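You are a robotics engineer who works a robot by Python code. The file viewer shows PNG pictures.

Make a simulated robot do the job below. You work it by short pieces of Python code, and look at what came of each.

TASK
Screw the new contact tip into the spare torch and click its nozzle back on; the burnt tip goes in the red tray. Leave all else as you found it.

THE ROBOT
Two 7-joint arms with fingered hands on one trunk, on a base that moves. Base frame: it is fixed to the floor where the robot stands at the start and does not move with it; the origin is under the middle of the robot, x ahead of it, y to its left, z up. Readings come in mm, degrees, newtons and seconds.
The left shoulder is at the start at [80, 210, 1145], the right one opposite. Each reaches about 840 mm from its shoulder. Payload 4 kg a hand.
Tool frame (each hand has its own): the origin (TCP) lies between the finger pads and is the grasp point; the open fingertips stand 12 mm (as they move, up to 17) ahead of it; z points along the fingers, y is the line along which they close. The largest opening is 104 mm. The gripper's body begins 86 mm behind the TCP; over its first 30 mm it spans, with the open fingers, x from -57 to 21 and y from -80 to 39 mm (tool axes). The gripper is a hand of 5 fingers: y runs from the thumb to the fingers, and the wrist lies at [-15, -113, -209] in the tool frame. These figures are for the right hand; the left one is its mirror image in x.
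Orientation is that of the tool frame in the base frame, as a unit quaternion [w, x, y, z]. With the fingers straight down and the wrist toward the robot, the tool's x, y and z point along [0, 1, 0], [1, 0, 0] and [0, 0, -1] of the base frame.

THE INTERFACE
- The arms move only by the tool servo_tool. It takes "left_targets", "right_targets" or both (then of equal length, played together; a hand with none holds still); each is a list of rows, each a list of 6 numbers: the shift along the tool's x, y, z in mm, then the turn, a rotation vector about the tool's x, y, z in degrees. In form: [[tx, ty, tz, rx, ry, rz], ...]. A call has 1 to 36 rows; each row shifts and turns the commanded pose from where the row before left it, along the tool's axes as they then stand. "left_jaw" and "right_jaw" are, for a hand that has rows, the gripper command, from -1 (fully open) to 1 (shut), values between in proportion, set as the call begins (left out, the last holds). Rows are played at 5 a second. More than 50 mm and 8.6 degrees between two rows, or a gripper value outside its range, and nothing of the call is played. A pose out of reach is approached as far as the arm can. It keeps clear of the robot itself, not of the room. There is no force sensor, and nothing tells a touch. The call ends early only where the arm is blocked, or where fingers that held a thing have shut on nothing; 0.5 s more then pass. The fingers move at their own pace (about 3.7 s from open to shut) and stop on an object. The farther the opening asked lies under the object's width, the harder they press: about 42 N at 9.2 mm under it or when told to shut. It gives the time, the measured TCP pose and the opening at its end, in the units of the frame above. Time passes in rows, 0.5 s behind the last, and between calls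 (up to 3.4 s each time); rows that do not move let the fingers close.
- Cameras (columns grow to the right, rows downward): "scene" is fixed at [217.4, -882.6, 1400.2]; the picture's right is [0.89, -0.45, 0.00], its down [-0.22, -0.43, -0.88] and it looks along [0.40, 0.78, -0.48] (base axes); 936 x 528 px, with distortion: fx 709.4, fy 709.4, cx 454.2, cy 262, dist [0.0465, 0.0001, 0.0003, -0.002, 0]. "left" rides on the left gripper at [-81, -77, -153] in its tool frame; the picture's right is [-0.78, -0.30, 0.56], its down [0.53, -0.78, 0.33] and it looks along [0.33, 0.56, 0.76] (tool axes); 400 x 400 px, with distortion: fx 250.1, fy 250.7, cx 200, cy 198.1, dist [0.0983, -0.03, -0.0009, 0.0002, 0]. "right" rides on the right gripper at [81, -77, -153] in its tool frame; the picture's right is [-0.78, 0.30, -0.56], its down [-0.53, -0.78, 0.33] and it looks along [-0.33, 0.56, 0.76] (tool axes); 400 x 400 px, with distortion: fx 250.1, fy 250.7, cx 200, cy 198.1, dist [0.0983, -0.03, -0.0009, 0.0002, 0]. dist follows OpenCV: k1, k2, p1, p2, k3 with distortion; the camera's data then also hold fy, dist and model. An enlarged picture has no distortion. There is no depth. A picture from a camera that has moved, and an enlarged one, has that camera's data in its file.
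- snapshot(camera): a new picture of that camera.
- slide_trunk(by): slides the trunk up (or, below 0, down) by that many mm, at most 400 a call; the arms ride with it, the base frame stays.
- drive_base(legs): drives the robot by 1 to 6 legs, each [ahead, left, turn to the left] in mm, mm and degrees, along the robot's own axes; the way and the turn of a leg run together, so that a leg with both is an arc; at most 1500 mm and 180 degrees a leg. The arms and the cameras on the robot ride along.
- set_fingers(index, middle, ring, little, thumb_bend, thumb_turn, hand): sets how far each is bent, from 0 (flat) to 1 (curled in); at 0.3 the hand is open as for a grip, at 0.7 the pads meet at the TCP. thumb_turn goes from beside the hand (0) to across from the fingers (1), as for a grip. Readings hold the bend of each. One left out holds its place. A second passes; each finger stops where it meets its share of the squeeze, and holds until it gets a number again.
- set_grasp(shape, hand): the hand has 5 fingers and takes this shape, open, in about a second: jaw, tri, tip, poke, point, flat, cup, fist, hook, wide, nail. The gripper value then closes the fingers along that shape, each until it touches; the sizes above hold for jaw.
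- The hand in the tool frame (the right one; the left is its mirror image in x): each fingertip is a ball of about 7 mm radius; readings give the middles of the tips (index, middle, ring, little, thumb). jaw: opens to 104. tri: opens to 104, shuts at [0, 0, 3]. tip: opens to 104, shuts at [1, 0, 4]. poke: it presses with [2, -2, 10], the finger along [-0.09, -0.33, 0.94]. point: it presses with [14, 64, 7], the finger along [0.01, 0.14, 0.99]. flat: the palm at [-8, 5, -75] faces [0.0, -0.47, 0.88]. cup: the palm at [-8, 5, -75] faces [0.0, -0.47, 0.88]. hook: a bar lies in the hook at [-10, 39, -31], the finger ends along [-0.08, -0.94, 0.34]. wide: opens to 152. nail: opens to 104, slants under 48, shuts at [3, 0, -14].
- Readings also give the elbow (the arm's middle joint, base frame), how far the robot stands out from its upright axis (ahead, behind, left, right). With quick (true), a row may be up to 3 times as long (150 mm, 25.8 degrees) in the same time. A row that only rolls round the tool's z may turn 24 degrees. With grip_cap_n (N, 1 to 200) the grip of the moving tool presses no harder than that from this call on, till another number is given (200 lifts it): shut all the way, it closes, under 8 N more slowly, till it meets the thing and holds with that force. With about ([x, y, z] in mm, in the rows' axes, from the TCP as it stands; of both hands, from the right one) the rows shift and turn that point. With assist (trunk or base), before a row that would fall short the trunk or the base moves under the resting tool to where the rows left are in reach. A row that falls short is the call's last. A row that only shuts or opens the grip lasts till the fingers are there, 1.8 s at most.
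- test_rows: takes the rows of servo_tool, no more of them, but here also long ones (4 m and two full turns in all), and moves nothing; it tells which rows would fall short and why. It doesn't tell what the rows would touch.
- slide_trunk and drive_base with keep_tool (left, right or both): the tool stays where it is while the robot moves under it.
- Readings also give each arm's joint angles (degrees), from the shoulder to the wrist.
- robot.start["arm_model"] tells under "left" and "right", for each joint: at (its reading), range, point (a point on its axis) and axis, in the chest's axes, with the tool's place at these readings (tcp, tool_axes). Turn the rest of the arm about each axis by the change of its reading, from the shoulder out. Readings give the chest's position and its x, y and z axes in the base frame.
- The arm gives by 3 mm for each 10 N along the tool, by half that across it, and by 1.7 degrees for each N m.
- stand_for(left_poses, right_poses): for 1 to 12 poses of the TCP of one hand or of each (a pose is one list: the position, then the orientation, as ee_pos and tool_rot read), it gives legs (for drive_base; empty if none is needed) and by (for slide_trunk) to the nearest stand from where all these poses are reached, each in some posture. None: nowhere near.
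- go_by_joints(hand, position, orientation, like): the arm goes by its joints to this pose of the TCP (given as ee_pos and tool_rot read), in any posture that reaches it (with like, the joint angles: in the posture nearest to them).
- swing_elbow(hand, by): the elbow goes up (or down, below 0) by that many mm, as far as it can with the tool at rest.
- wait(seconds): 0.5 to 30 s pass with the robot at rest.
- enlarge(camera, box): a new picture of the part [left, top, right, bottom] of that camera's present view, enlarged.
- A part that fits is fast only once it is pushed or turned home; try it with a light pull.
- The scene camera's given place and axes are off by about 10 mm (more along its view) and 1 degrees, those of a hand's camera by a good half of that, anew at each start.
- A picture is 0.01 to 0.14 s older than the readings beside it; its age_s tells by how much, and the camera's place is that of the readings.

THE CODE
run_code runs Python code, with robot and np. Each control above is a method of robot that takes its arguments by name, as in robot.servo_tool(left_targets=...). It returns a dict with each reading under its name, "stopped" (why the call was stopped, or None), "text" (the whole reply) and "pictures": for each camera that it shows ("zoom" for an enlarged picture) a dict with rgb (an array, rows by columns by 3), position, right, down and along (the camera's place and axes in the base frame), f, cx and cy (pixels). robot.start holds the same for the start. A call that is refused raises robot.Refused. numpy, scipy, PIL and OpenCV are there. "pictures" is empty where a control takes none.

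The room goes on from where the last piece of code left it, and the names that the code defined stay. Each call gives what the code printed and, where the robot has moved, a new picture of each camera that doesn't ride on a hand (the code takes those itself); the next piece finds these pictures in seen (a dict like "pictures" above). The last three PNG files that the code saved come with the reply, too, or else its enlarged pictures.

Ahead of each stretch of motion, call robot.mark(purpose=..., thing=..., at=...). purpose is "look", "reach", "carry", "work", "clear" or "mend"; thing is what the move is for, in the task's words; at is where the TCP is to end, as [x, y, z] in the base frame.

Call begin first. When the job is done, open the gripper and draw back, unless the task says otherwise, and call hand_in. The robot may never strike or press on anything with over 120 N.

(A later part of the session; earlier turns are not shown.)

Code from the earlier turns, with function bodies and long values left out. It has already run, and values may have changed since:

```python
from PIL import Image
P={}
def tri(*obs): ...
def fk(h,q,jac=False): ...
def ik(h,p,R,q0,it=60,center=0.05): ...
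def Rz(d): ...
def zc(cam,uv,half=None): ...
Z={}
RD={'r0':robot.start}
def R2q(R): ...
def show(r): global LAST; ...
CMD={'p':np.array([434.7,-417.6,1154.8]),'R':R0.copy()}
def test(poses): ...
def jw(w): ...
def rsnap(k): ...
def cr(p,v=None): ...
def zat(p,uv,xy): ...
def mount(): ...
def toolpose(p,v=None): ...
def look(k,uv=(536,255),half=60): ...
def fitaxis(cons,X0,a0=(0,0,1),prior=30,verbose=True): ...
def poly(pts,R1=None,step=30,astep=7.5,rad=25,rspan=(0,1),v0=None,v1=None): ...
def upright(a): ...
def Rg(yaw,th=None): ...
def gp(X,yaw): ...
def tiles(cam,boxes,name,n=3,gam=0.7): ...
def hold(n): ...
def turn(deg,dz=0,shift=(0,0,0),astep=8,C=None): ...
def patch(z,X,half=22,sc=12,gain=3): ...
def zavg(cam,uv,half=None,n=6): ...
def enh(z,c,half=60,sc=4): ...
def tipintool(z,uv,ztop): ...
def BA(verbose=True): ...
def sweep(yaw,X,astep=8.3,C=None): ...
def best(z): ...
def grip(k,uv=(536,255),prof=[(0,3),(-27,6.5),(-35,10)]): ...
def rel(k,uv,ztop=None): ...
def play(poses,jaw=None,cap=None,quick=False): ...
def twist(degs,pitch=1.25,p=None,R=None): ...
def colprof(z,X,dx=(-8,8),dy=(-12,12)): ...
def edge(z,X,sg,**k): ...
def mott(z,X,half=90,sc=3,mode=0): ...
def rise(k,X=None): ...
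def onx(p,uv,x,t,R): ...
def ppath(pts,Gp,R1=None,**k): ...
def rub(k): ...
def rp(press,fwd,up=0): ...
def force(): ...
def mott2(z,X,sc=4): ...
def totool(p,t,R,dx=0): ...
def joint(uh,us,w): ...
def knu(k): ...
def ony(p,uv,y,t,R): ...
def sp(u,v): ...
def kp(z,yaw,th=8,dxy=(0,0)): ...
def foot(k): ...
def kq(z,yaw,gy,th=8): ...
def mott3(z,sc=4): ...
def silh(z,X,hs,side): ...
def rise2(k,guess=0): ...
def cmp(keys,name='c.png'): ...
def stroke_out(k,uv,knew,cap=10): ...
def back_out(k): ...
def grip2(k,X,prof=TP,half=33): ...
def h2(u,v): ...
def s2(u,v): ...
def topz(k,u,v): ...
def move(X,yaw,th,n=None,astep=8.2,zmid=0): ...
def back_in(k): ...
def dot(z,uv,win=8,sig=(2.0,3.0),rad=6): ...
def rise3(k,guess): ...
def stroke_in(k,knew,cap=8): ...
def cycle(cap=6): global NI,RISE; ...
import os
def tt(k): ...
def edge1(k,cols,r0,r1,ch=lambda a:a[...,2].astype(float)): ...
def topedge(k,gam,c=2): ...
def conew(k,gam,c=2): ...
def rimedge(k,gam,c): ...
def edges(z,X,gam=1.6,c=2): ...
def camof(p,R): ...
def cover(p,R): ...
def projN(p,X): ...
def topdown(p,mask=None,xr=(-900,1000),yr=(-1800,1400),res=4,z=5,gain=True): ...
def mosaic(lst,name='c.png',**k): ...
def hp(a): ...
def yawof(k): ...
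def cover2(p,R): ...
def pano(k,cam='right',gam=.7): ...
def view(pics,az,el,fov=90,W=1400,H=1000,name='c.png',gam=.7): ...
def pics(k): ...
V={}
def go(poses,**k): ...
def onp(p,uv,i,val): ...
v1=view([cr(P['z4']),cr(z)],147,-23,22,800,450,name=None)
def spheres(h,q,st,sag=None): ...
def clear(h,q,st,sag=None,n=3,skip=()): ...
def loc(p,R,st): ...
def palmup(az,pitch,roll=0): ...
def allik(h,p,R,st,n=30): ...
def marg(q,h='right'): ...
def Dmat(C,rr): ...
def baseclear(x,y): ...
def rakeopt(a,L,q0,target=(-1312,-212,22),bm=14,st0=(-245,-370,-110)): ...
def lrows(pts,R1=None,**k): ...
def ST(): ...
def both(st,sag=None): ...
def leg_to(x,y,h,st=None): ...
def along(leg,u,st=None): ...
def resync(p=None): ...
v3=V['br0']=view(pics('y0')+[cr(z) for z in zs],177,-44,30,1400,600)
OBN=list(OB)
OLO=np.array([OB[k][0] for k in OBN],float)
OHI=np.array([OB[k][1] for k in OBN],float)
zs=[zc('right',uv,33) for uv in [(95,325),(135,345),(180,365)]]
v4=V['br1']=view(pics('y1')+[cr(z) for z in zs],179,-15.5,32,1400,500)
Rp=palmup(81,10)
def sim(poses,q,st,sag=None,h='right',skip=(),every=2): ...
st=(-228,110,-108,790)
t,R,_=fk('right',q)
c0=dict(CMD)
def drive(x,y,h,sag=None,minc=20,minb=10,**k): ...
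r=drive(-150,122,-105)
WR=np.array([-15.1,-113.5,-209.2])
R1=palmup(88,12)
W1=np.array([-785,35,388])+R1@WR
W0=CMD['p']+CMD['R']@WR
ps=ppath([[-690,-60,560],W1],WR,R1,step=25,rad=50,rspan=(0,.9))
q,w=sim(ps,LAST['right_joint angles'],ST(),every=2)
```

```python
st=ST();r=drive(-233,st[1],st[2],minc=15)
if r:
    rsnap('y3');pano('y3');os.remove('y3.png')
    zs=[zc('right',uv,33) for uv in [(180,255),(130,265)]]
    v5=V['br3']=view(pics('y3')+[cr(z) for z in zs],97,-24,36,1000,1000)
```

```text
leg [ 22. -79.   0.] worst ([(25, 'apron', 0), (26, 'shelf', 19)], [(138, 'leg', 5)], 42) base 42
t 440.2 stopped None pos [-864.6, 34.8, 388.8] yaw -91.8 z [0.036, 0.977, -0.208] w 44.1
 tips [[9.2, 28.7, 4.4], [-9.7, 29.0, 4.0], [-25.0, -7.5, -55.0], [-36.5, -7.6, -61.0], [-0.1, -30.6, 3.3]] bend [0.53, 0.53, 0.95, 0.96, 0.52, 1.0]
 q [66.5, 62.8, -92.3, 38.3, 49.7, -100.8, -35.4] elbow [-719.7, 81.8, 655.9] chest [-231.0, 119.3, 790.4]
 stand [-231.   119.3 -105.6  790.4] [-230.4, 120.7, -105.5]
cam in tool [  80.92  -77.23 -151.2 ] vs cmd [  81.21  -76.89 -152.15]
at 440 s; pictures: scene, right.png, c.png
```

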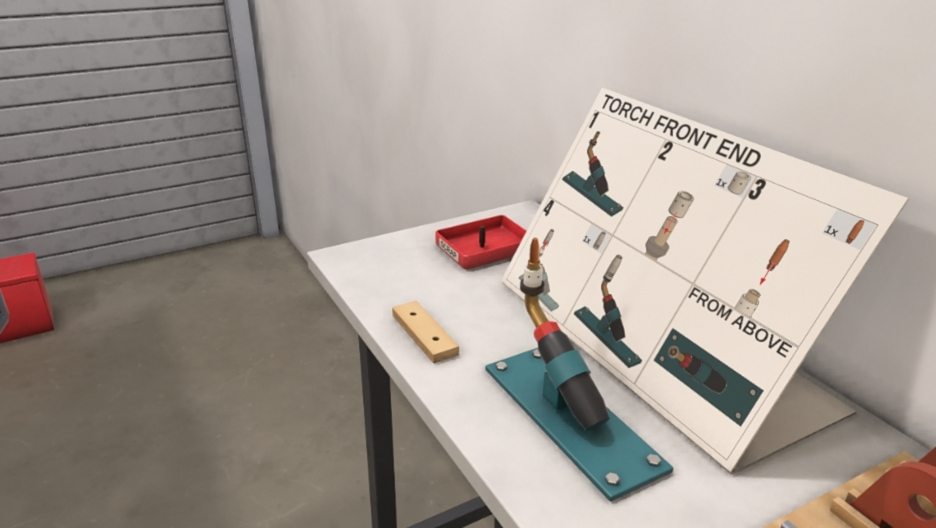

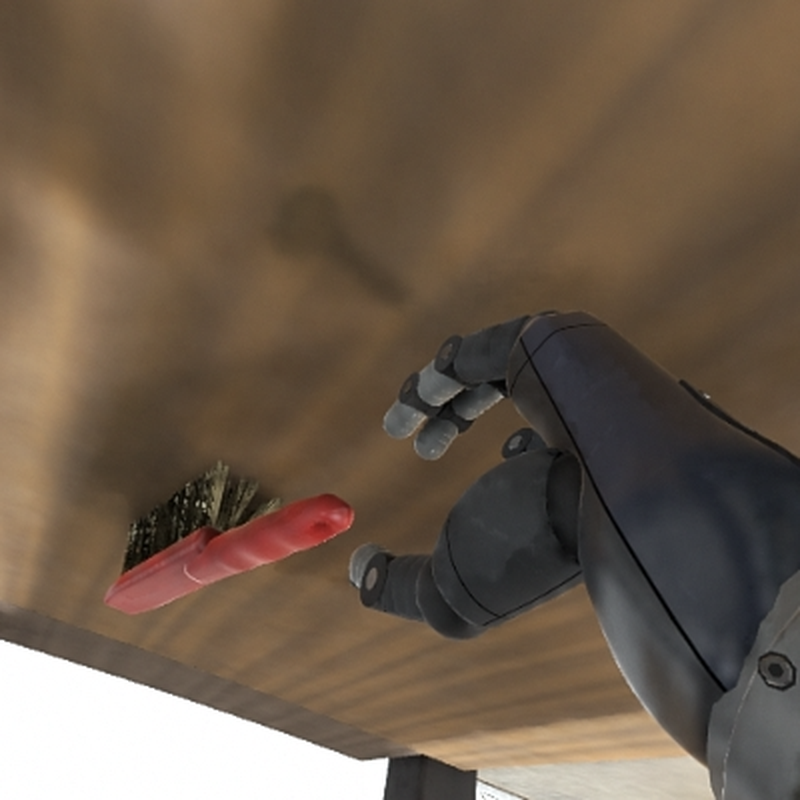

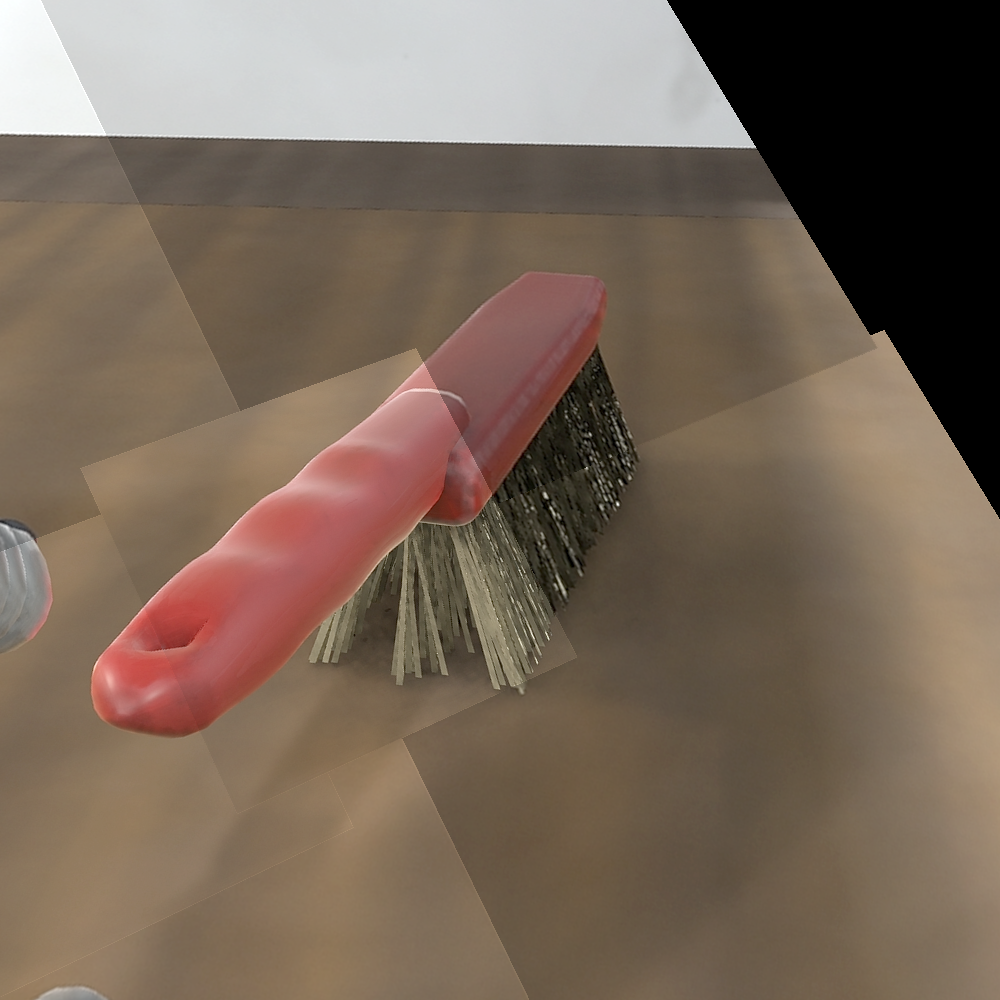

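```python
Hh,e=tri((v3,(158,149)),(v4,(135,141)),(v5,(172,632)));print('hole',Hh,e)
E,e=tri((v3,(112,160)),(v4,(77,168)),(v5,(116,703)));print('end',E,e)
J,e=tri((v3,(614,198)),(v4,(677,183)),(v5,(436,392)));print('junction',J,e)
T,e=tri((v3,(1086,243)),(v4,(1249,233)),(v5,(562,274)));print('tip top',T,e)
u=T-Hh;u[2]=0;azb=np.degrees(np.arctan2(u[1],u[0]));u/=np.linalg.norm(u);print(azb,(T-E)@u)
Wa=zat(v4,(280,184),E+u*47);print('waist',Wa,(Wa-E)@u)
GB=Hh+u*(41-(Hh-E)@u);GB[2]=Wa[2]+0.5;BR0=dict(E=E,T=T,H=Hh,GB=GB,az=azb);print(GB)
Rp=palmup(azb,10);G2=np.array([-0.2,1.0,3.3])
ps=ppath([GB-u*52+[0,0,3],GB],G2,Rp,step=14,rad=15,rspan=(0,.6),v1=4)
q,w=sim(ps,LAST['right_joint angles'],ST(),skip=('handle',),every=3)
robot.mark(purpose='mend',thing='hand brush, to rake out the nozzle',at=ps[-1][0].tolist())
if w>5: go(ps,jaw=jw(38))
def hz(k,uv=(190,245),half=45):
    p=robot.snapshot(camera='right')['pictures']['right'];P[k]=p;RD[k]=LAST;z=zavg('right',uv,half,2);Z[k,'grip']=z
    Image.fromarray(np.hstack([(255*(np.array(Image.fromarray(a['rgb']).resize((800,800),Image.BICUBIC))/255.)**.65).astype(np.uint8) for a in (p,z)])).save(k+'.png');t,R,tb=best(z);print(' tcp',tb,'cmd',CMD['p']);return z
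z=hz('y4');t,R,tb=best(z);print('GB in tool',R.T@(GB-tb))
```

```text
hole [-859.12   90.83  387.3 ] [0.72, 0.41, 0.41]
end [-862.78   76.29  381.13] [0.35, 1.81, 1.63]
junction [-839.24  221.75  380.47] [0.64, 0.75, 0.63]
tip top [-821.52  354.87  372.38] [0.77, 0.37, 0.97]
81.89506058914814 281.60624602715245
waist [-856.66  126.01  376.62] 50.08093977258943
[-855.44  116.66  377.12]
[-864.   43.  387.] [  66.   62.  -92.   37.   50. -100.  -36.] 0 [(20, 'shelf', 20), (27, 'apron', 0), (89, 'top', 0)]
[-860.   82.  381.] [  71.   61.  -94.   36.   49. -101.  -35.] 0 [(13, 'shelf', 19), (27, 'apron', 0), (89, 'top', 0)]
[-856.  114.  379.] [  78.   61.  -96.   43.   48. -101.  -34.] 0 [(11, 'shelf', 19), (27, 'apron', 0), (65, 'brush', 29)]
t 442.0 stopped None pos [-856.0, 112.6, 378.0] yaw -99.1 z [0.138, 0.975, -0.174] w 37.3
 tips [[8.8, 26.2, 3.7], [-9.1, 25.4, 4.0], [-25.0, -7.5, -55.0], [-36.3, -7.4, -61.8], [-0.3, -27.7, 3.1]] bend [0.56, 0.56, 0.95, 0.96, 0.56, 1.0]
 q [79.2, 60.2, -94.4, 44.2, 45.9, -101.5, -34.3] elbow [-711.0, 141.1, 646.1] chest [-230.9, 119.6, 790.4]
 tcp [-856.18  113.83  378.32] cmd [-855.67  113.59  378.68]
GB in tool [0.34 0.68 3.07]
at 442 s; pictures: scene, y4.png
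```

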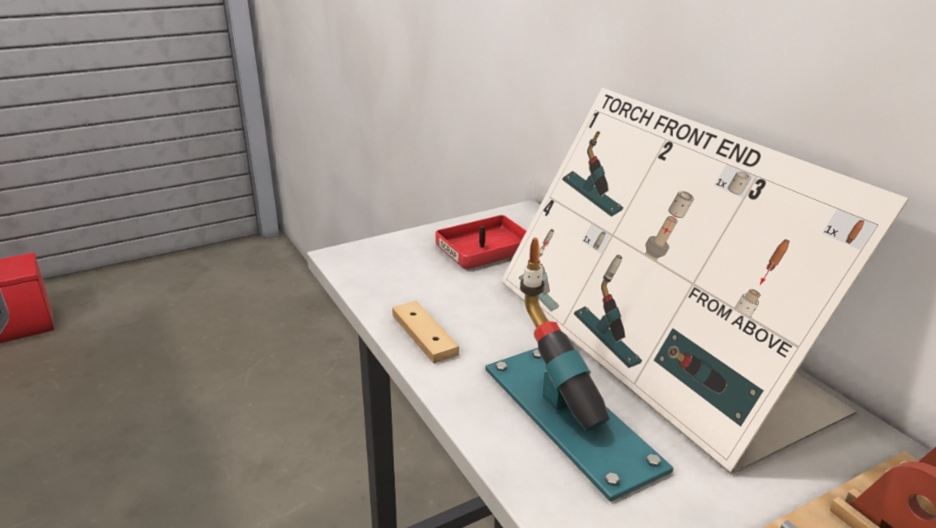

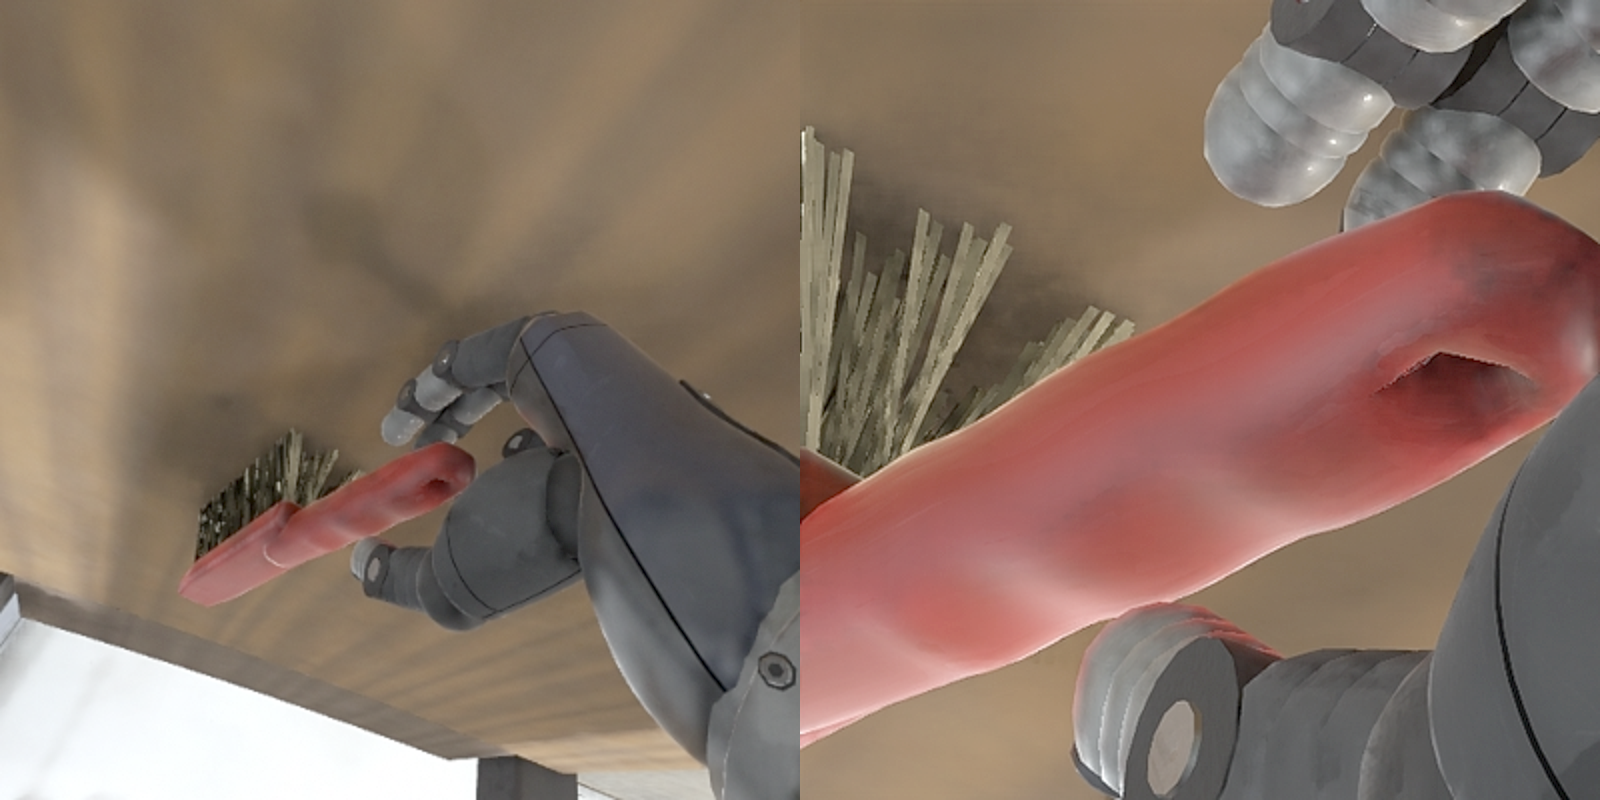

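```python
play(hold(5),jaw=1,cap=18);hz('y5')
p0=CMD['p'].copy();play([(p0+[0,0,h],CMD['R']) for h in (2,4,6)]);hz('y6');print(RD['y5']['chest axes'][2],LAST['chest axes'][2])
```

```text
t 444.4 stopped None pos [-856.4, 112.7, 377.9] yaw -99.1 z [0.138, 0.975, -0.174] w 17.2
 tips [[8.2, 16.6, 4.2], [-8.1, 16.6, 4.4], [-25.0, -6.1, -64.4], [-35.6, -5.3, -68.7], [-0.2, -14.8, 2.9]] bend [0.63, 0.63, 1.0, 1.0, 0.64, 1.0]
 q [79.2, 60.2, -94.4, 44.1, 45.9, -101.4, -34.4] elbow [-711.0, 141.1, 646.1] chest [-230.9, 119.5, 790.4]
 tcp [-856.57  113.96  378.21] cmd [-855.67  113.59  378.68]
t 445.3 stopped None pos [-856.3, 113.9, 378.9] yaw -98.6 z [0.139, 0.974, -0.179] w 16.3
 tips [[9.2, 17.8, 3.5], [-8.1, 18.2, 5.0], [-25.0, -4.6, -64.7], [-37.3, -6.5, -70.1], [0.7, -12.8, 1.6]] bend [0.61, 0.61, 1.0, 1.0, 0.65, 1.0]
 q [79.7, 60.5, -94.3, 45.0, 46.0, -101.9, -34.3] elbow [-713.2, 141.9, 644.4] chest [-231.4, 118.1, 791.3]
 tcp [-857.22  113.91  380.29] cmd [-855.67  113.59  384.68]
[-0.0022, -0.0015, 1.0] [-0.0036, -0.0014, 1.0]
at 445 s; pictures: scene, y5.png, y6.png
```

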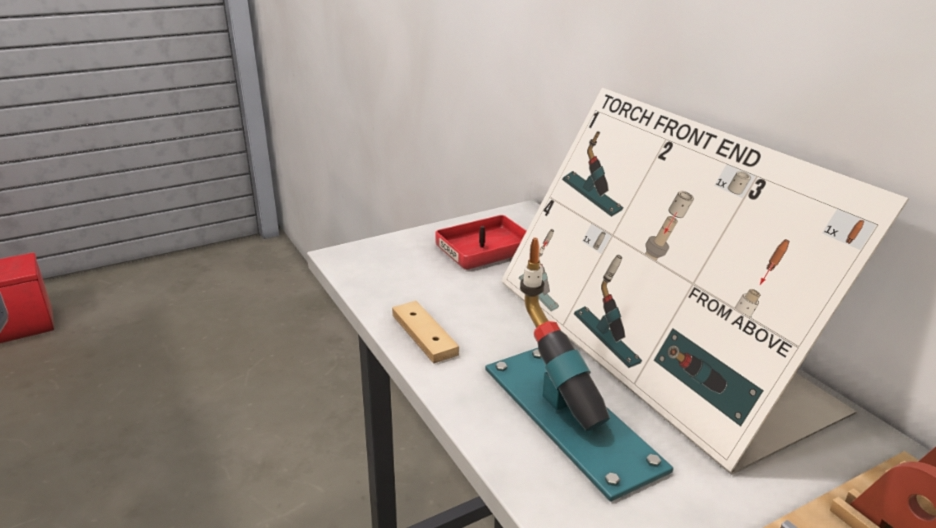

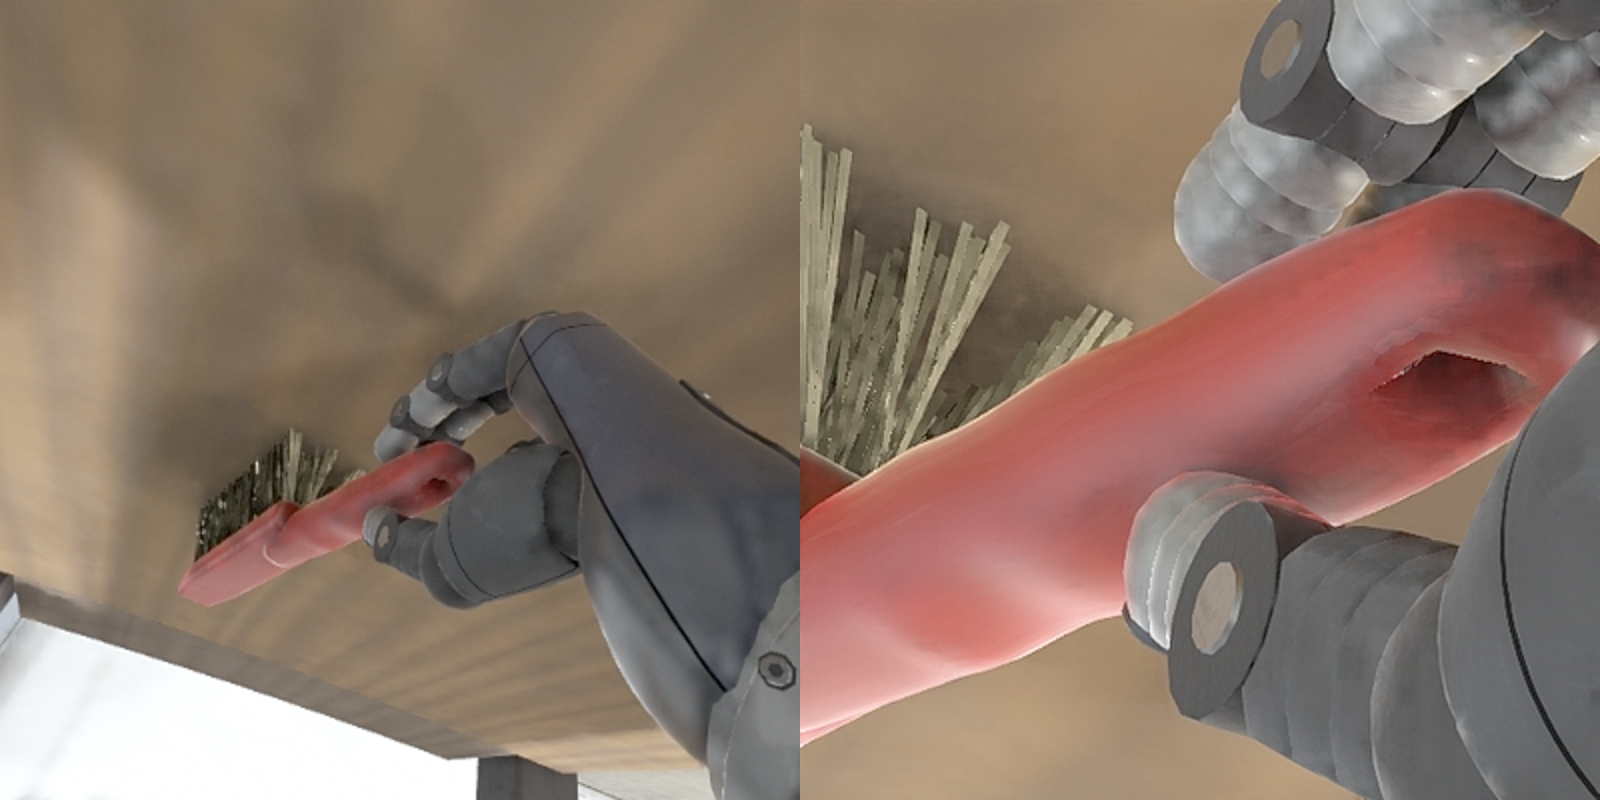

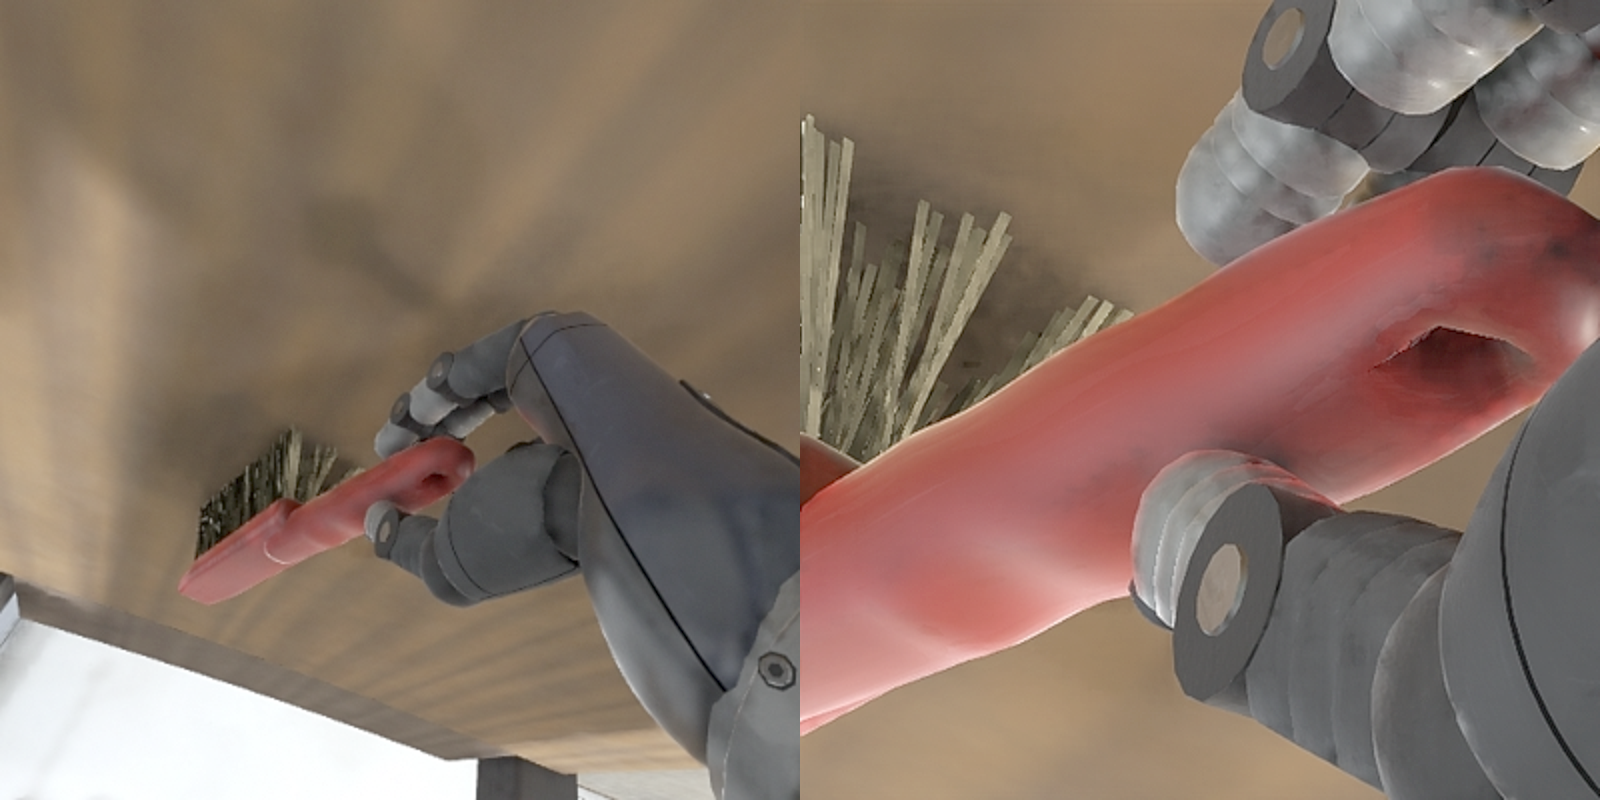

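```python
robot.mark(purpose='clear',thing='hand brush',at=(p0-u*75+[0,0,8]).tolist())
play([(p0,CMD['R'])]*4,jaw=jw(44))
ps=poly([p0-u*55+[0,0,3],[-845,35,388]],palmup(88,12),step=18,rad=15,rspan=(.3,1));q,w=sim(ps,LAST['right_joint angles'],ST(),skip=('handle',),every=9)
if w>5: go(ps)
hz('y7')
for nm,R in [('down',Rg(50,0)),('down',Rg(-45,-20)),('down',Rg(50,-20)),('down',Rg(180,-20))]:
    for hand in ('right_poses','left_poses'):
        try: r=robot.stand_for(**{hand:[[-1296,-240,30]+[float(v) for v in R2q(R)]]});print(hand,r['text'][:300])
        except robot.Refused as ex: print('refused',ex)
```

```text
t 446.5 stopped None pos [-855.1, 112.5, 379.0] yaw -98.7 z [0.136, 0.976, -0.172] w 42.7
 tips [[8.4, 28.7, 4.0], [-8.1, 29.5, 3.8], [-25.0, -7.0, -58.3], [-36.1, -6.4, -65.7], [-0.3, -29.7, 2.4]] bend [0.53, 0.53, 0.97, 0.99, 0.54, 1.0]
 q [79.0, 60.2, -94.2, 43.9, 45.8, -101.5, -34.4] elbow [-712.1, 139.3, 642.2] chest [-229.9, 117.9, 790.8]
[-857.  106.  379.] [  77.   60.  -94.   41.   46. -101.  -35.] 0 [(11, 'shelf', 19), (29, 'apron', 0), (72, 'brush', 29)]
[-845.   35.  388.] [  69.   61.  -93.   44.   49. -103.  -32.] 0 [(22, 'shelf', 19), (29, 'apron', 0), (88, 'top', 0)]
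t 448.4 stopped None pos [-844.8, 32.1, 388.4] yaw -91.8 z [0.036, 0.977, -0.208] w 44.4
 tips [[8.4, 28.7, 4.0], [-8.3, 30.9, 4.4], [-24.5, -7.5, -54.6], [-35.6, -8.4, -62.3], [-0.3, -29.7, 2.4]] bend [0.53, 0.53, 0.95, 0.96, 0.52, 1.0]
 q [69.2, 61.5, -92.4, 45.1, 48.7, -103.6, -31.8] elbow [-719.1, 95.1, 650.5] chest [-229.9, 117.8, 791.0]
 tcp [-845.09   33.3   389.16] cmd [-845.   35.  388.]
right_poses legs: [[975.0, -1200.0, 0.0], [0.0, 0.0, -90.0]]
by: -100.0
left_poses legs: [[975.0, -1200.0, 0.0], [0.0, 0.0, 30.0]]
by: -100.0
right_poses legs: None
by: None
left_poses legs: None
by: None
right_poses legs: None
by: None
left_poses legs: None
by: None
right_poses legs: None
by: None
left_poses legs: None
by: None
at 448 s; pictures: scene, y7.png
```

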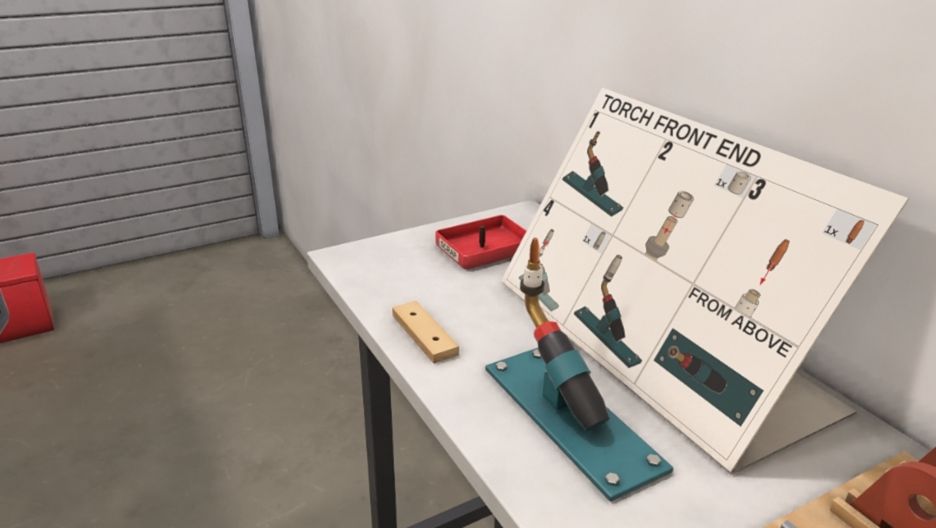

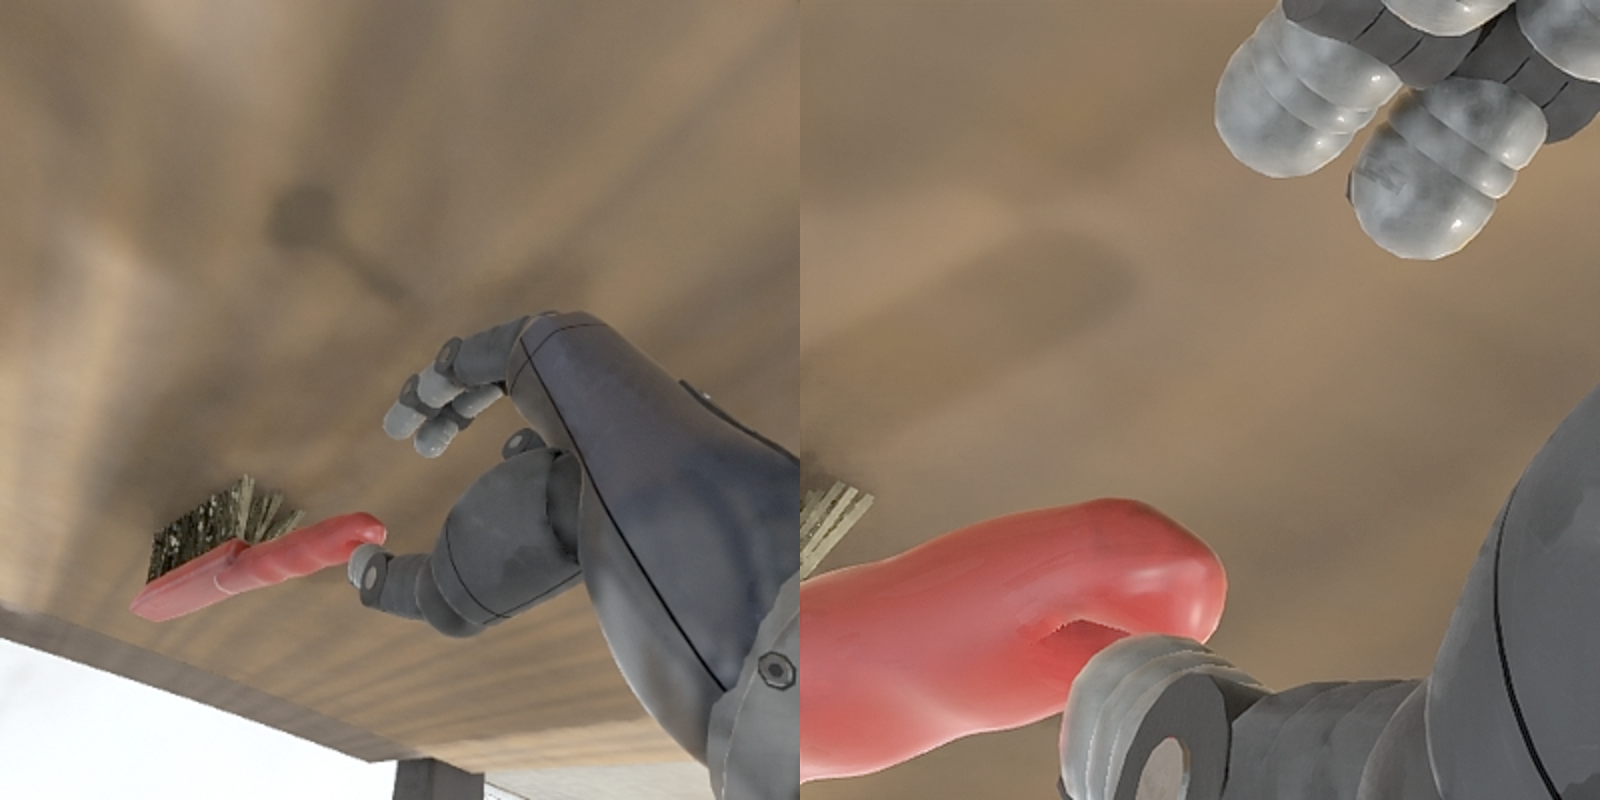

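```python
R1=palmup(150,15);W1=np.array([-655,-22,585.])
ps=ppath([[-770,-70,565],W1],WR,R1,step=25,rad=50,rspan=(.1,1));q,w=sim(ps,LAST['right_joint angles'],ST(),every=2)
robot.mark(purpose='mend',thing='nozzle',at=[-1296,-225,15])
if w>12:
    r=go(ps)
    if r and not r['stopped']:
        r=drive(85,190,-92,minc=15)
        if r: 
            pl=robot.snapshot(camera='left')['pictures']['left'];pr2=robot.snapshot(camera='right')['pictures']['right']
            Image.fromarray(np.hstack([pl['rgb'],pr2['rgb']])).resize((1600,800),Image.LANCZOS).save('c.png');print(LAST['stands out'])
```

```text
[-836.   42.  390.] [  72.   61.  -94.   48.   48. -104.  -31.] 0 [(22, 'handle', 28), (24, 'shelf', 19), (29, 'apron', 0)]
[-828.   67.  396.] [  80.   61.  -99.   62.   46. -104.  -32.] 0 [(-1, 'handle', 28), (29, 'apron', 0), (30, 'shelf', 20)]
[-830.   89.  403.] [  89.   63. -107.   76.   42. -101.  -37.] 0 [(-8, 'handle', 28), (29, 'apron', 0), (38, 'shelf', 20)]
[-827.   97.  409.] [  96.   66. -115.   88.   38.  -97.  -41.] 0 [(-8, 'handle', 28), (29, 'apron', 0), (45, 'shelf', 20)]
[-816.   91.  415.] [  99.   70. -122.   99.   34.  -92.  -43.] 0 [(3, 'handle', 28), (29, 'apron', 0), (51, 'shelf', 20)]
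[-802.   81.  420.] [ 100.   73. -128.  107.   30.  -88.  -44.] 0 [(19, 'handle', 28), (29, 'apron', 0), (51, 'leg', 10)]
[-797.   77.  421.] [ 100.   74. -130.  109.   29.  -87.  -43.] 0 [(25, 'handle', 28), (29, 'apron', 0), (52, 'leg', 10)]
at 448 s; pictures: none, as the robot has not moved
```

```python
import inspect
print(ST())
for n,a,b in zip(OBN,OLO,OHI): print(n,a,b)
```

```text
(-229.9, 117.8, np.float64(-105.54558019775959), 791.0)
leg [-632. -236.    0.] [-523. -128. 1030.]
foot [-660. -270.    0.] [-485.  -95.   10.]
farleg [-1455.  -262.     0.] [-1350.  -154.  1030.]
rail1 [-1000.  -224.   232.] [-631. -154.  288.]
rail2 [-1353.  -237.   232.] [-1000.  -166.   288.]
shelf [-1436.  -128.   232.] [-545.  700.  316.]
apron [-610. -130.  863.] [-550.  700.  950.]
top [-1520.  -300.  1020.] [-450.  860. 1300.]
leg2 [-635.  670.    0.] [-528.  790. 1030.]
post [-955. -412.    0.] [-894. -351. 2000.]
deck [-1460.  -966.     0.] [-560. -547.  105.]
wheel [-710. -540.    0.] [-510. -500.  200.]
frame [-1460.  -966.     0.] [-930. -555. 1000.]
cyl [-870. -880.    0.] [-630. -640. 1400.]
cord [-1130.  -620.   450.] [-930. -440. 1100.]
bench [  445. -1330.   840.] [ 870.   82. 1070.]
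bleg [475.  25.   0.] [525.  75. 850.]
floor [-3000. -3000.  -100.] [3000. 3000.    0.]
brush [-850.  192.  314.] [-800.  360.  385.]
handle [-878.   72.  365.] [-832.  200.  390.]
at 448 s; pictures: none, as the robot has not moved
```

```python
q=LAST['right_joint angles'];st=ST()
print(CMD['p']+CMD['R']@WR, clear('right',q,st))
for pts,rs in [([[-855,-165,585],[-770,-80,600],[-655,-22,595]],(0.2,1)),([[-850,-150,590],[-765,-70,610],[-655,-22,600]],(0.15,1))]:
    ps=ppath(pts,WR,palmup(150,15),rspan=rs,rad=40)
    print(len(ps));q1,w=sim(ps,q,st,every=1);print(w);test(ps)
```

```text
[-866.41 -145.39  542.51] [(27, 'shelf', 19), (29, 'apron', 0), (30, 'handle', 29)]
13
[-842.   30.  398.] [  69.   62.  -92.   46.   49. -104.  -32.] 0 [(29, 'apron', 0), (32, 'shelf', 19), (33, 'handle', 28)]
[-836.   26.  413.] [  70.   63.  -92.   49.   50. -107.  -30.] 0 [(29, 'apron', 0), (38, 'handle', 28), (47, 'shelf', 19)]
[-821.   30.  429.] [  73.   64.  -93.   57.   51. -111.  -27.] 0 [(29, 'apron', 0), (37, 'handle', 28), (63, 'shelf', 19)]
[-820.   47.  435.] [  79.   65.  -97.   65.   50. -110.  -29.] 0 [(27, 'handle', 28), (29, 'apron', 0), (69, 'shelf', 20)]
[-824.   63.  437.] [  83.   66. -101.   73.   48. -108.  -32.] 0 [(19, 'handle', 28), (29, 'apron', 0), (72, 'shelf', 20)]
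[-827.   77.  439.] [  88.   67. -105.   79.   47. -106.  -35.] 0 [(13, 'handle', 26), (29, 'apron', 0), (74, 'shelf', 20)]
[-828.   86.  440.] [  92.   69. -109.   86.   45. -103.  -38.] 0 [(9, 'handle', 26), (29, 'apron', 0), (75, 'shelf', 20)]
[-825.   90.  439.] [  95.   70. -113.   92.   43. -100.  -40.] 0 [(9, 'handle', 26), (29, 'apron', 0), (72, 'leg', 10)]
[-821.   90.  437.] [  97.   72. -117.   97.   40.  -96.  -42.] 0 [(12, 'handle', 26), (29, 'apron', 0), (59, 'leg', 10)]
[-815.   88.  435.] [  98.   73. -121.  102.   37.  -93.  -43.] 0 [(17, 'handle', 28), (29, 'apron', 0), (51, 'leg', 10)]
[-808.   84.  433.] [  99.   75. -124.  106.   35.  -90.  -43.] 0 [(21, 'handle', 28), (29, 'apron', 0), (49, 'leg', 10)]
[-802.   80.  432.] [ 100.   76. -127.  109.   33.  -88.  -43.] 0 [(25, 'handle', 28), (29, 'apron', 0), (50, 'leg', 10)]
[-797.   77.  431.] [ 100.   77. -129.  111.   31.  -87.  -43.] 0 [(29, 'apron', 0), (29, 'handle', 28), (52, 'leg', 10)]
9
every row is in reach
right fingertips at the last pose, as now bent (base frame): [[-790.0, 81.0, 402.0], [-798.0, 67.0, 401.0], [-765.0, 29.0, 452.0], [-765.0, 16.0, 454.0], [-806.0, 82.0, 459.0]]
12
[-841.   34.  400.] [  70.   62.  -93.   47.   49. -105.  -31.] 0 [(29, 'apron', 0), (30, 'handle', 28), (34, 'shelf', 19)]
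[-833.   34.  416.] [  72.   63.  -93.   52.   50. -108.  -30.] 0 [(29, 'apron', 0), (30, 'handle', 28), (50, 'shelf', 19)]
[-829.   43.  433.] [  76.   64.  -95.   60.   50. -110.  -30.] 0 [(28, 'handle', 28), (29, 'apron', 0), (67, 'shelf', 20)]
[-832.   59.  441.] [  82.   66.  -99.   69.   48. -109.  -33.] 0 [(24, 'handle', 28), (29, 'apron', 0), (75, 'shelf', 20)]
[-834.   74.  445.] [  87.   67. -103.   77.   47. -107.  -36.] 0 [(19, 'handle', 25), (29, 'apron', 0), (79, 'shelf', 20)]
[-835.   86.  448.] [  91.   69. -107.   84.   45. -104.  -39.] 0 [(16, 'handle', 26), (29, 'apron', 0), (83, 'shelf', 20)]
[-832.   92.  448.] [  95.   71. -111.   91.   43. -101.  -42.] 0 [(16, 'handle', 26), (29, 'apron', 0), (80, 'leg', 10)]
[-827.   93.  446.] [  97.   72. -115.   97.   41.  -97.  -43.] 0 [(16, 'handle', 26), (29, 'apron', 0), (66, 'leg', 10)]
[-818.   89.  443.] [  99.   73. -119.  102.   38.  -94.  -44.] 0 [(20, 'handle', 26), (29, 'apron', 0), (55, 'leg', 10)]
[-810.   85.  440.] [ 100.   75. -123.  106.   35.  -91.  -44.] 0 [(24, 'handle', 28), (29, 'apron', 0), (50, 'leg', 10)]
[-803.   81.  438.] [ 100.   76. -126.  109.   33.  -89.  -44.] 0 [(28, 'handle', 28), (29, 'apron', 0), (50, 'leg', 10)]
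[-797.   77.  436.] [ 100.   77. -128.  111.   31.  -88.  -44.] 0 [(29, 'apron', 0), (32, 'handle', 28), (52, 'leg', 10)]
16
every row is in reach
right fingertips at the last pose, as now bent (base frame): [[-790.0, 81.0, 407.0], [-798.0, 67.0, 406.0], [-765.0, 29.0, 457.0], [-765.0, 16.0, 459.0], [-806.0, 82.0, 464.0]]
at 448 s; pictures: scene
```

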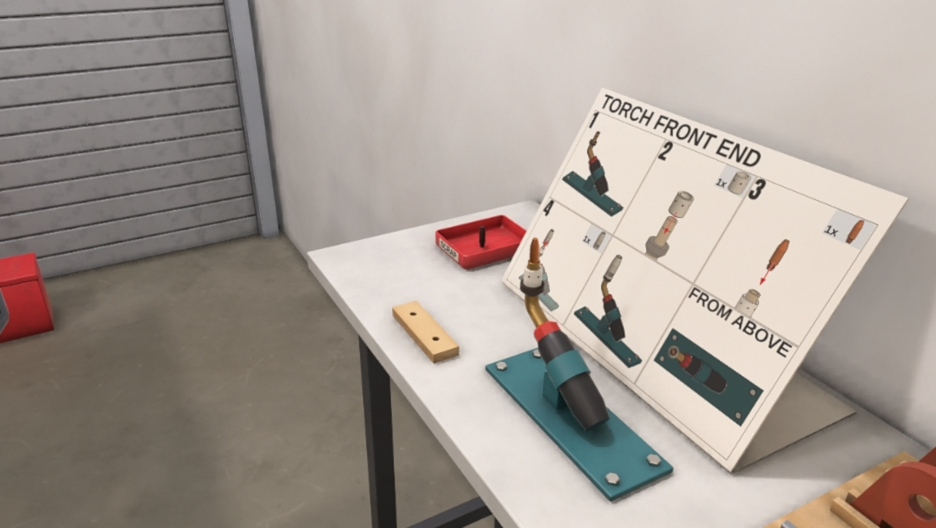

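```python
ps=ppath([[-850,-150,595],[-765,-70,618],[-655,-22,608]],WR,palmup(150,15),rspan=(0.15,1),rad=40)
q1,w=sim(ps,LAST['right_joint angles'],ST(),every=3);print(w)
robot.mark(purpose='mend',thing='dropped nozzle',at=[float(v) for v in ps[-1][0]])
if w>12: r=go(ps)
lg=leg_to(85,190,-92)
for u in np.linspace(0,1,8): print(np.round(along(lg,u)),both(along(lg,u)))
```

```text
[-841.   34.  400.] [  70.   62.  -93.   47.   49. -105.  -31.] 0 [(29, 'apron', 0), (30, 'handle', 28), (34, 'shelf', 19)]
[-834.   56.  447.] [  81.   66.  -98.   69.   49. -109.  -33.] 0 [(29, 'apron', 0), (30, 'handle', 27), (81, 'shelf', 20)]
[-834.   91.  456.] [  95.   71. -110.   91.   44. -101.  -42.] 0 [(24, 'handle', 26), (29, 'apron', 0), (82, 'leg', 10)]
[-811.   85.  448.] [ 100.   76. -122.  107.   36.  -92.  -45.] 0 [(29, 'apron', 0), (31, 'handle', 26), (50, 'leg', 10)]
[-797.   77.  444.] [ 100.   78. -128.  113.   32.  -88.  -44.] 0 [(29, 'apron', 0), (37, 'handle', 28), (52, 'leg', 10)]
23
t 451.4 stopped None pos [-796.7, 76.3, 444.0] yaw -30.5 z [-0.836, 0.485, -0.256] w 44.4
 tips [[8.4, 28.7, 4.0], [-8.3, 30.9, 4.4], [-24.5, -7.5, -54.6], [-35.6, -8.4, -62.3], [-0.3, -29.7, 2.4]] bend [0.53, 0.53, 0.95, 0.96, 0.52, 1.0]
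 q [98.8, 79.4, -128.9, 113.2, 33.3, -87.5, -41.4] elbow [-717.2, 234.9, 748.4] chest [-229.7, 118.1, 790.8]
[-230.  118. -106.  791.] ([(29, 'apron', 0), (40, 'handle', 28)], [(142, 'leg', 5)], 45)
[-184.  124. -104.  791.] ([(41, 'leg', 10), (42, 'apron', 3)], [(197, 'leg', 5)], 91)
[-138.  131. -102.  791.] ([(34, 'leg', 10), (47, 'apron', 5)], [(252, 'leg', 5)], 136)
[ -93.  140. -100.  791.] ([(33, 'leg', 10), (46, 'apron', 5)], [(267, 'bench', 1)], 182)
[-48. 150. -98. 791.] ([(46, 'apron', 5), (56, 'leg', 10)], [(219, 'bench', 1)], 227)
[ -3. 162. -96. 791.] ([(55, 'apron', 5), (75, 'leg', 16)], [(172, 'bench', 1)], 215)
[ 41. 175. -94. 791.] ([(78, 'apron', 5), (90, 'leg', 22)], [(125, 'bench', 1)], 175)
[ 85. 190. -92. 791.] ([(108, 'apron', 5), (119, 'leg', 22)], [(74, 'bench', 10)], 136)
at 451 s; pictures: scene
```

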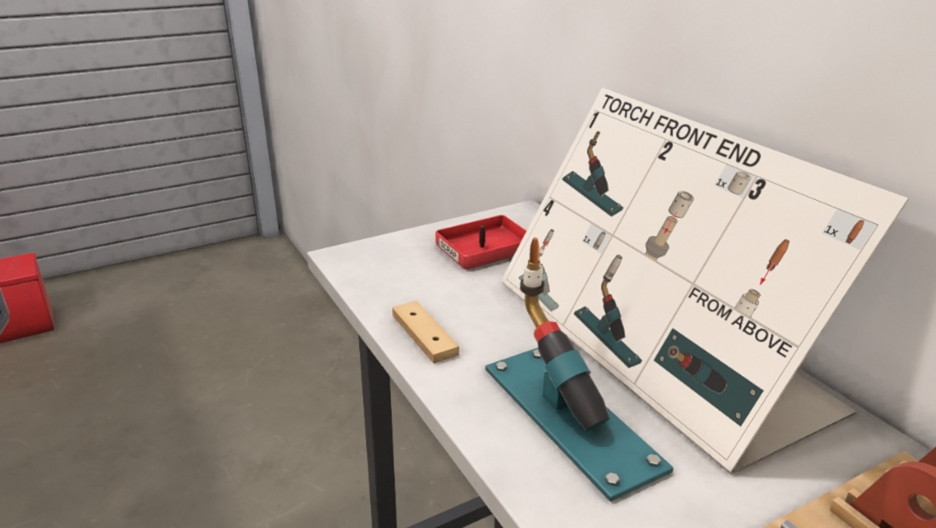

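```python
robot.mark(purpose='mend',thing='dropped nozzle',at=[-456,15,444])
r=drive(85,190,-92)
print(r['stands out'])
for y in range(190,-1700,-150): print(y,both((85,y,-90,ST()[3])))
```

```text
leg [-119.  301.   14.] worst ([(29, 'apron', 0), (40, 'handle', 28)], [(142, 'leg', 5)], 45) base 45
t 453.8 stopped None pos [-457.2, 16.4, 443.7] yaw -17.1 z [-0.925, 0.28, -0.258] w 44.4
 tips [[8.4, 28.7, 4.0], [-8.3, 30.9, 4.4], [-24.5, -7.5, -54.6], [-35.6, -8.4, -62.3], [-0.3, -29.7, 2.4]] bend [0.53, 0.53, 0.95, 0.96, 0.52, 1.0]
 q [98.9, 79.5, -128.7, 113.2, 33.7, -87.5, -41.7] elbow [-418.0, 187.3, 749.1] chest [85.6, 186.2, 790.8]
 stand [ 85.6 186.2 -92.4 790.8] [89.6, 187.7, -92.6]
[517.0, 270.0, 300.0, 570.0]
190 ([(108, 'apron', 5), (115, 'leg', 22)], [(63, 'bench', 10)], 136)
40 ([(58, 'leg', 29), (108, 'apron', 5)], [(63, 'bench', 10)], 120)
-110 ([(40, 'leg', 5), (108, 'apron', 5)], [(63, 'bench', 10)], 142)
-260 ([(47, 'leg', 5), (161, 'apron', 5)], [(63, 'bench', 10)], 213)
-410 ([(150, 'leg', 5), (170, 'cyl', 29)], [(63, 'bench', 10)], 314)
-560 ([(156, 'cyl', 5), (288, 'leg', 5)], [(63, 'bench', 10)], 325)
-710 ([(147, 'cyl', 5), (325, 'deck', 26)], [(63, 'bench', 10)], 348)
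-860 ([(147, 'cyl', 5), (336, 'deck', 25)], [(63, 'bench', 10)], 375)
-1010 ([(192, 'cyl', 5), (398, 'floor', 19)], [(63, 'bench', 10)], 376)
-1160 ([(297, 'cyl', 5), (398, 'floor', 19)], [(78, 'bench', 0)], 403)
-1310 ([(398, 'floor', 19), (427, 'cyl', 5)], [(88, 'bench', 1)], 461)
-1460 ([(398, 'floor', 19), (528, 'bench', 1)], [(181, 'bench', 1)], 542)
-1610 ([(398, 'floor', 19), (594, 'bench', 1)], [(311, 'bench', 1)], 641)
at 454 s; pictures: scene
```

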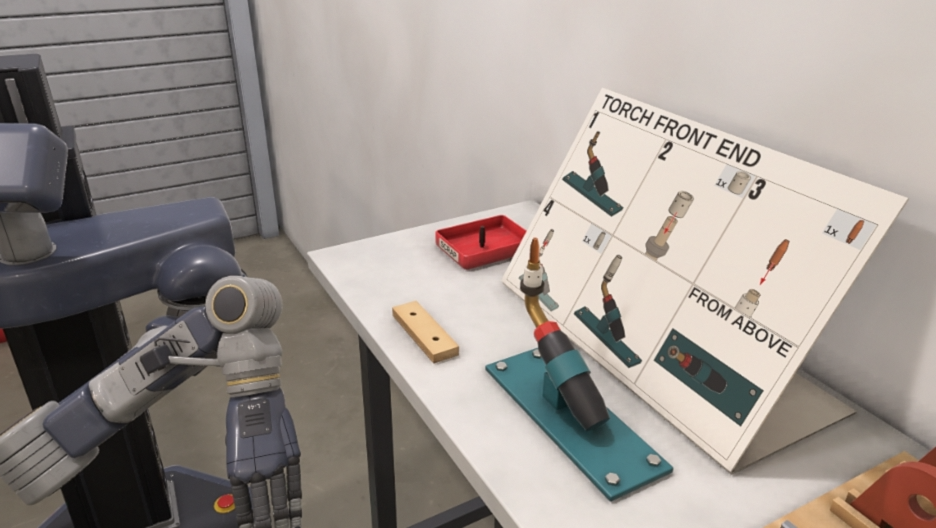

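```python
def lsnap(k):
    p=robot.snapshot(camera='left')['pictures']['left'];P[k]=p;RD[k]=LAST;pano(k,'left');return p
p=lsnap('L1');print(p['position'],p['along'])
a=p['along'];V['L1']=view(pics('L1'),np.degrees(np.arctan2(a[1],a[0])),np.degrees(np.arcsin(a[2])),100,1200,1000,'c.png')
```

```text
[ 207.1 -168.7  896.9] [ 0.21 -0.61 -0.76]
at 454 s; pictures: L1.png, c.png
```

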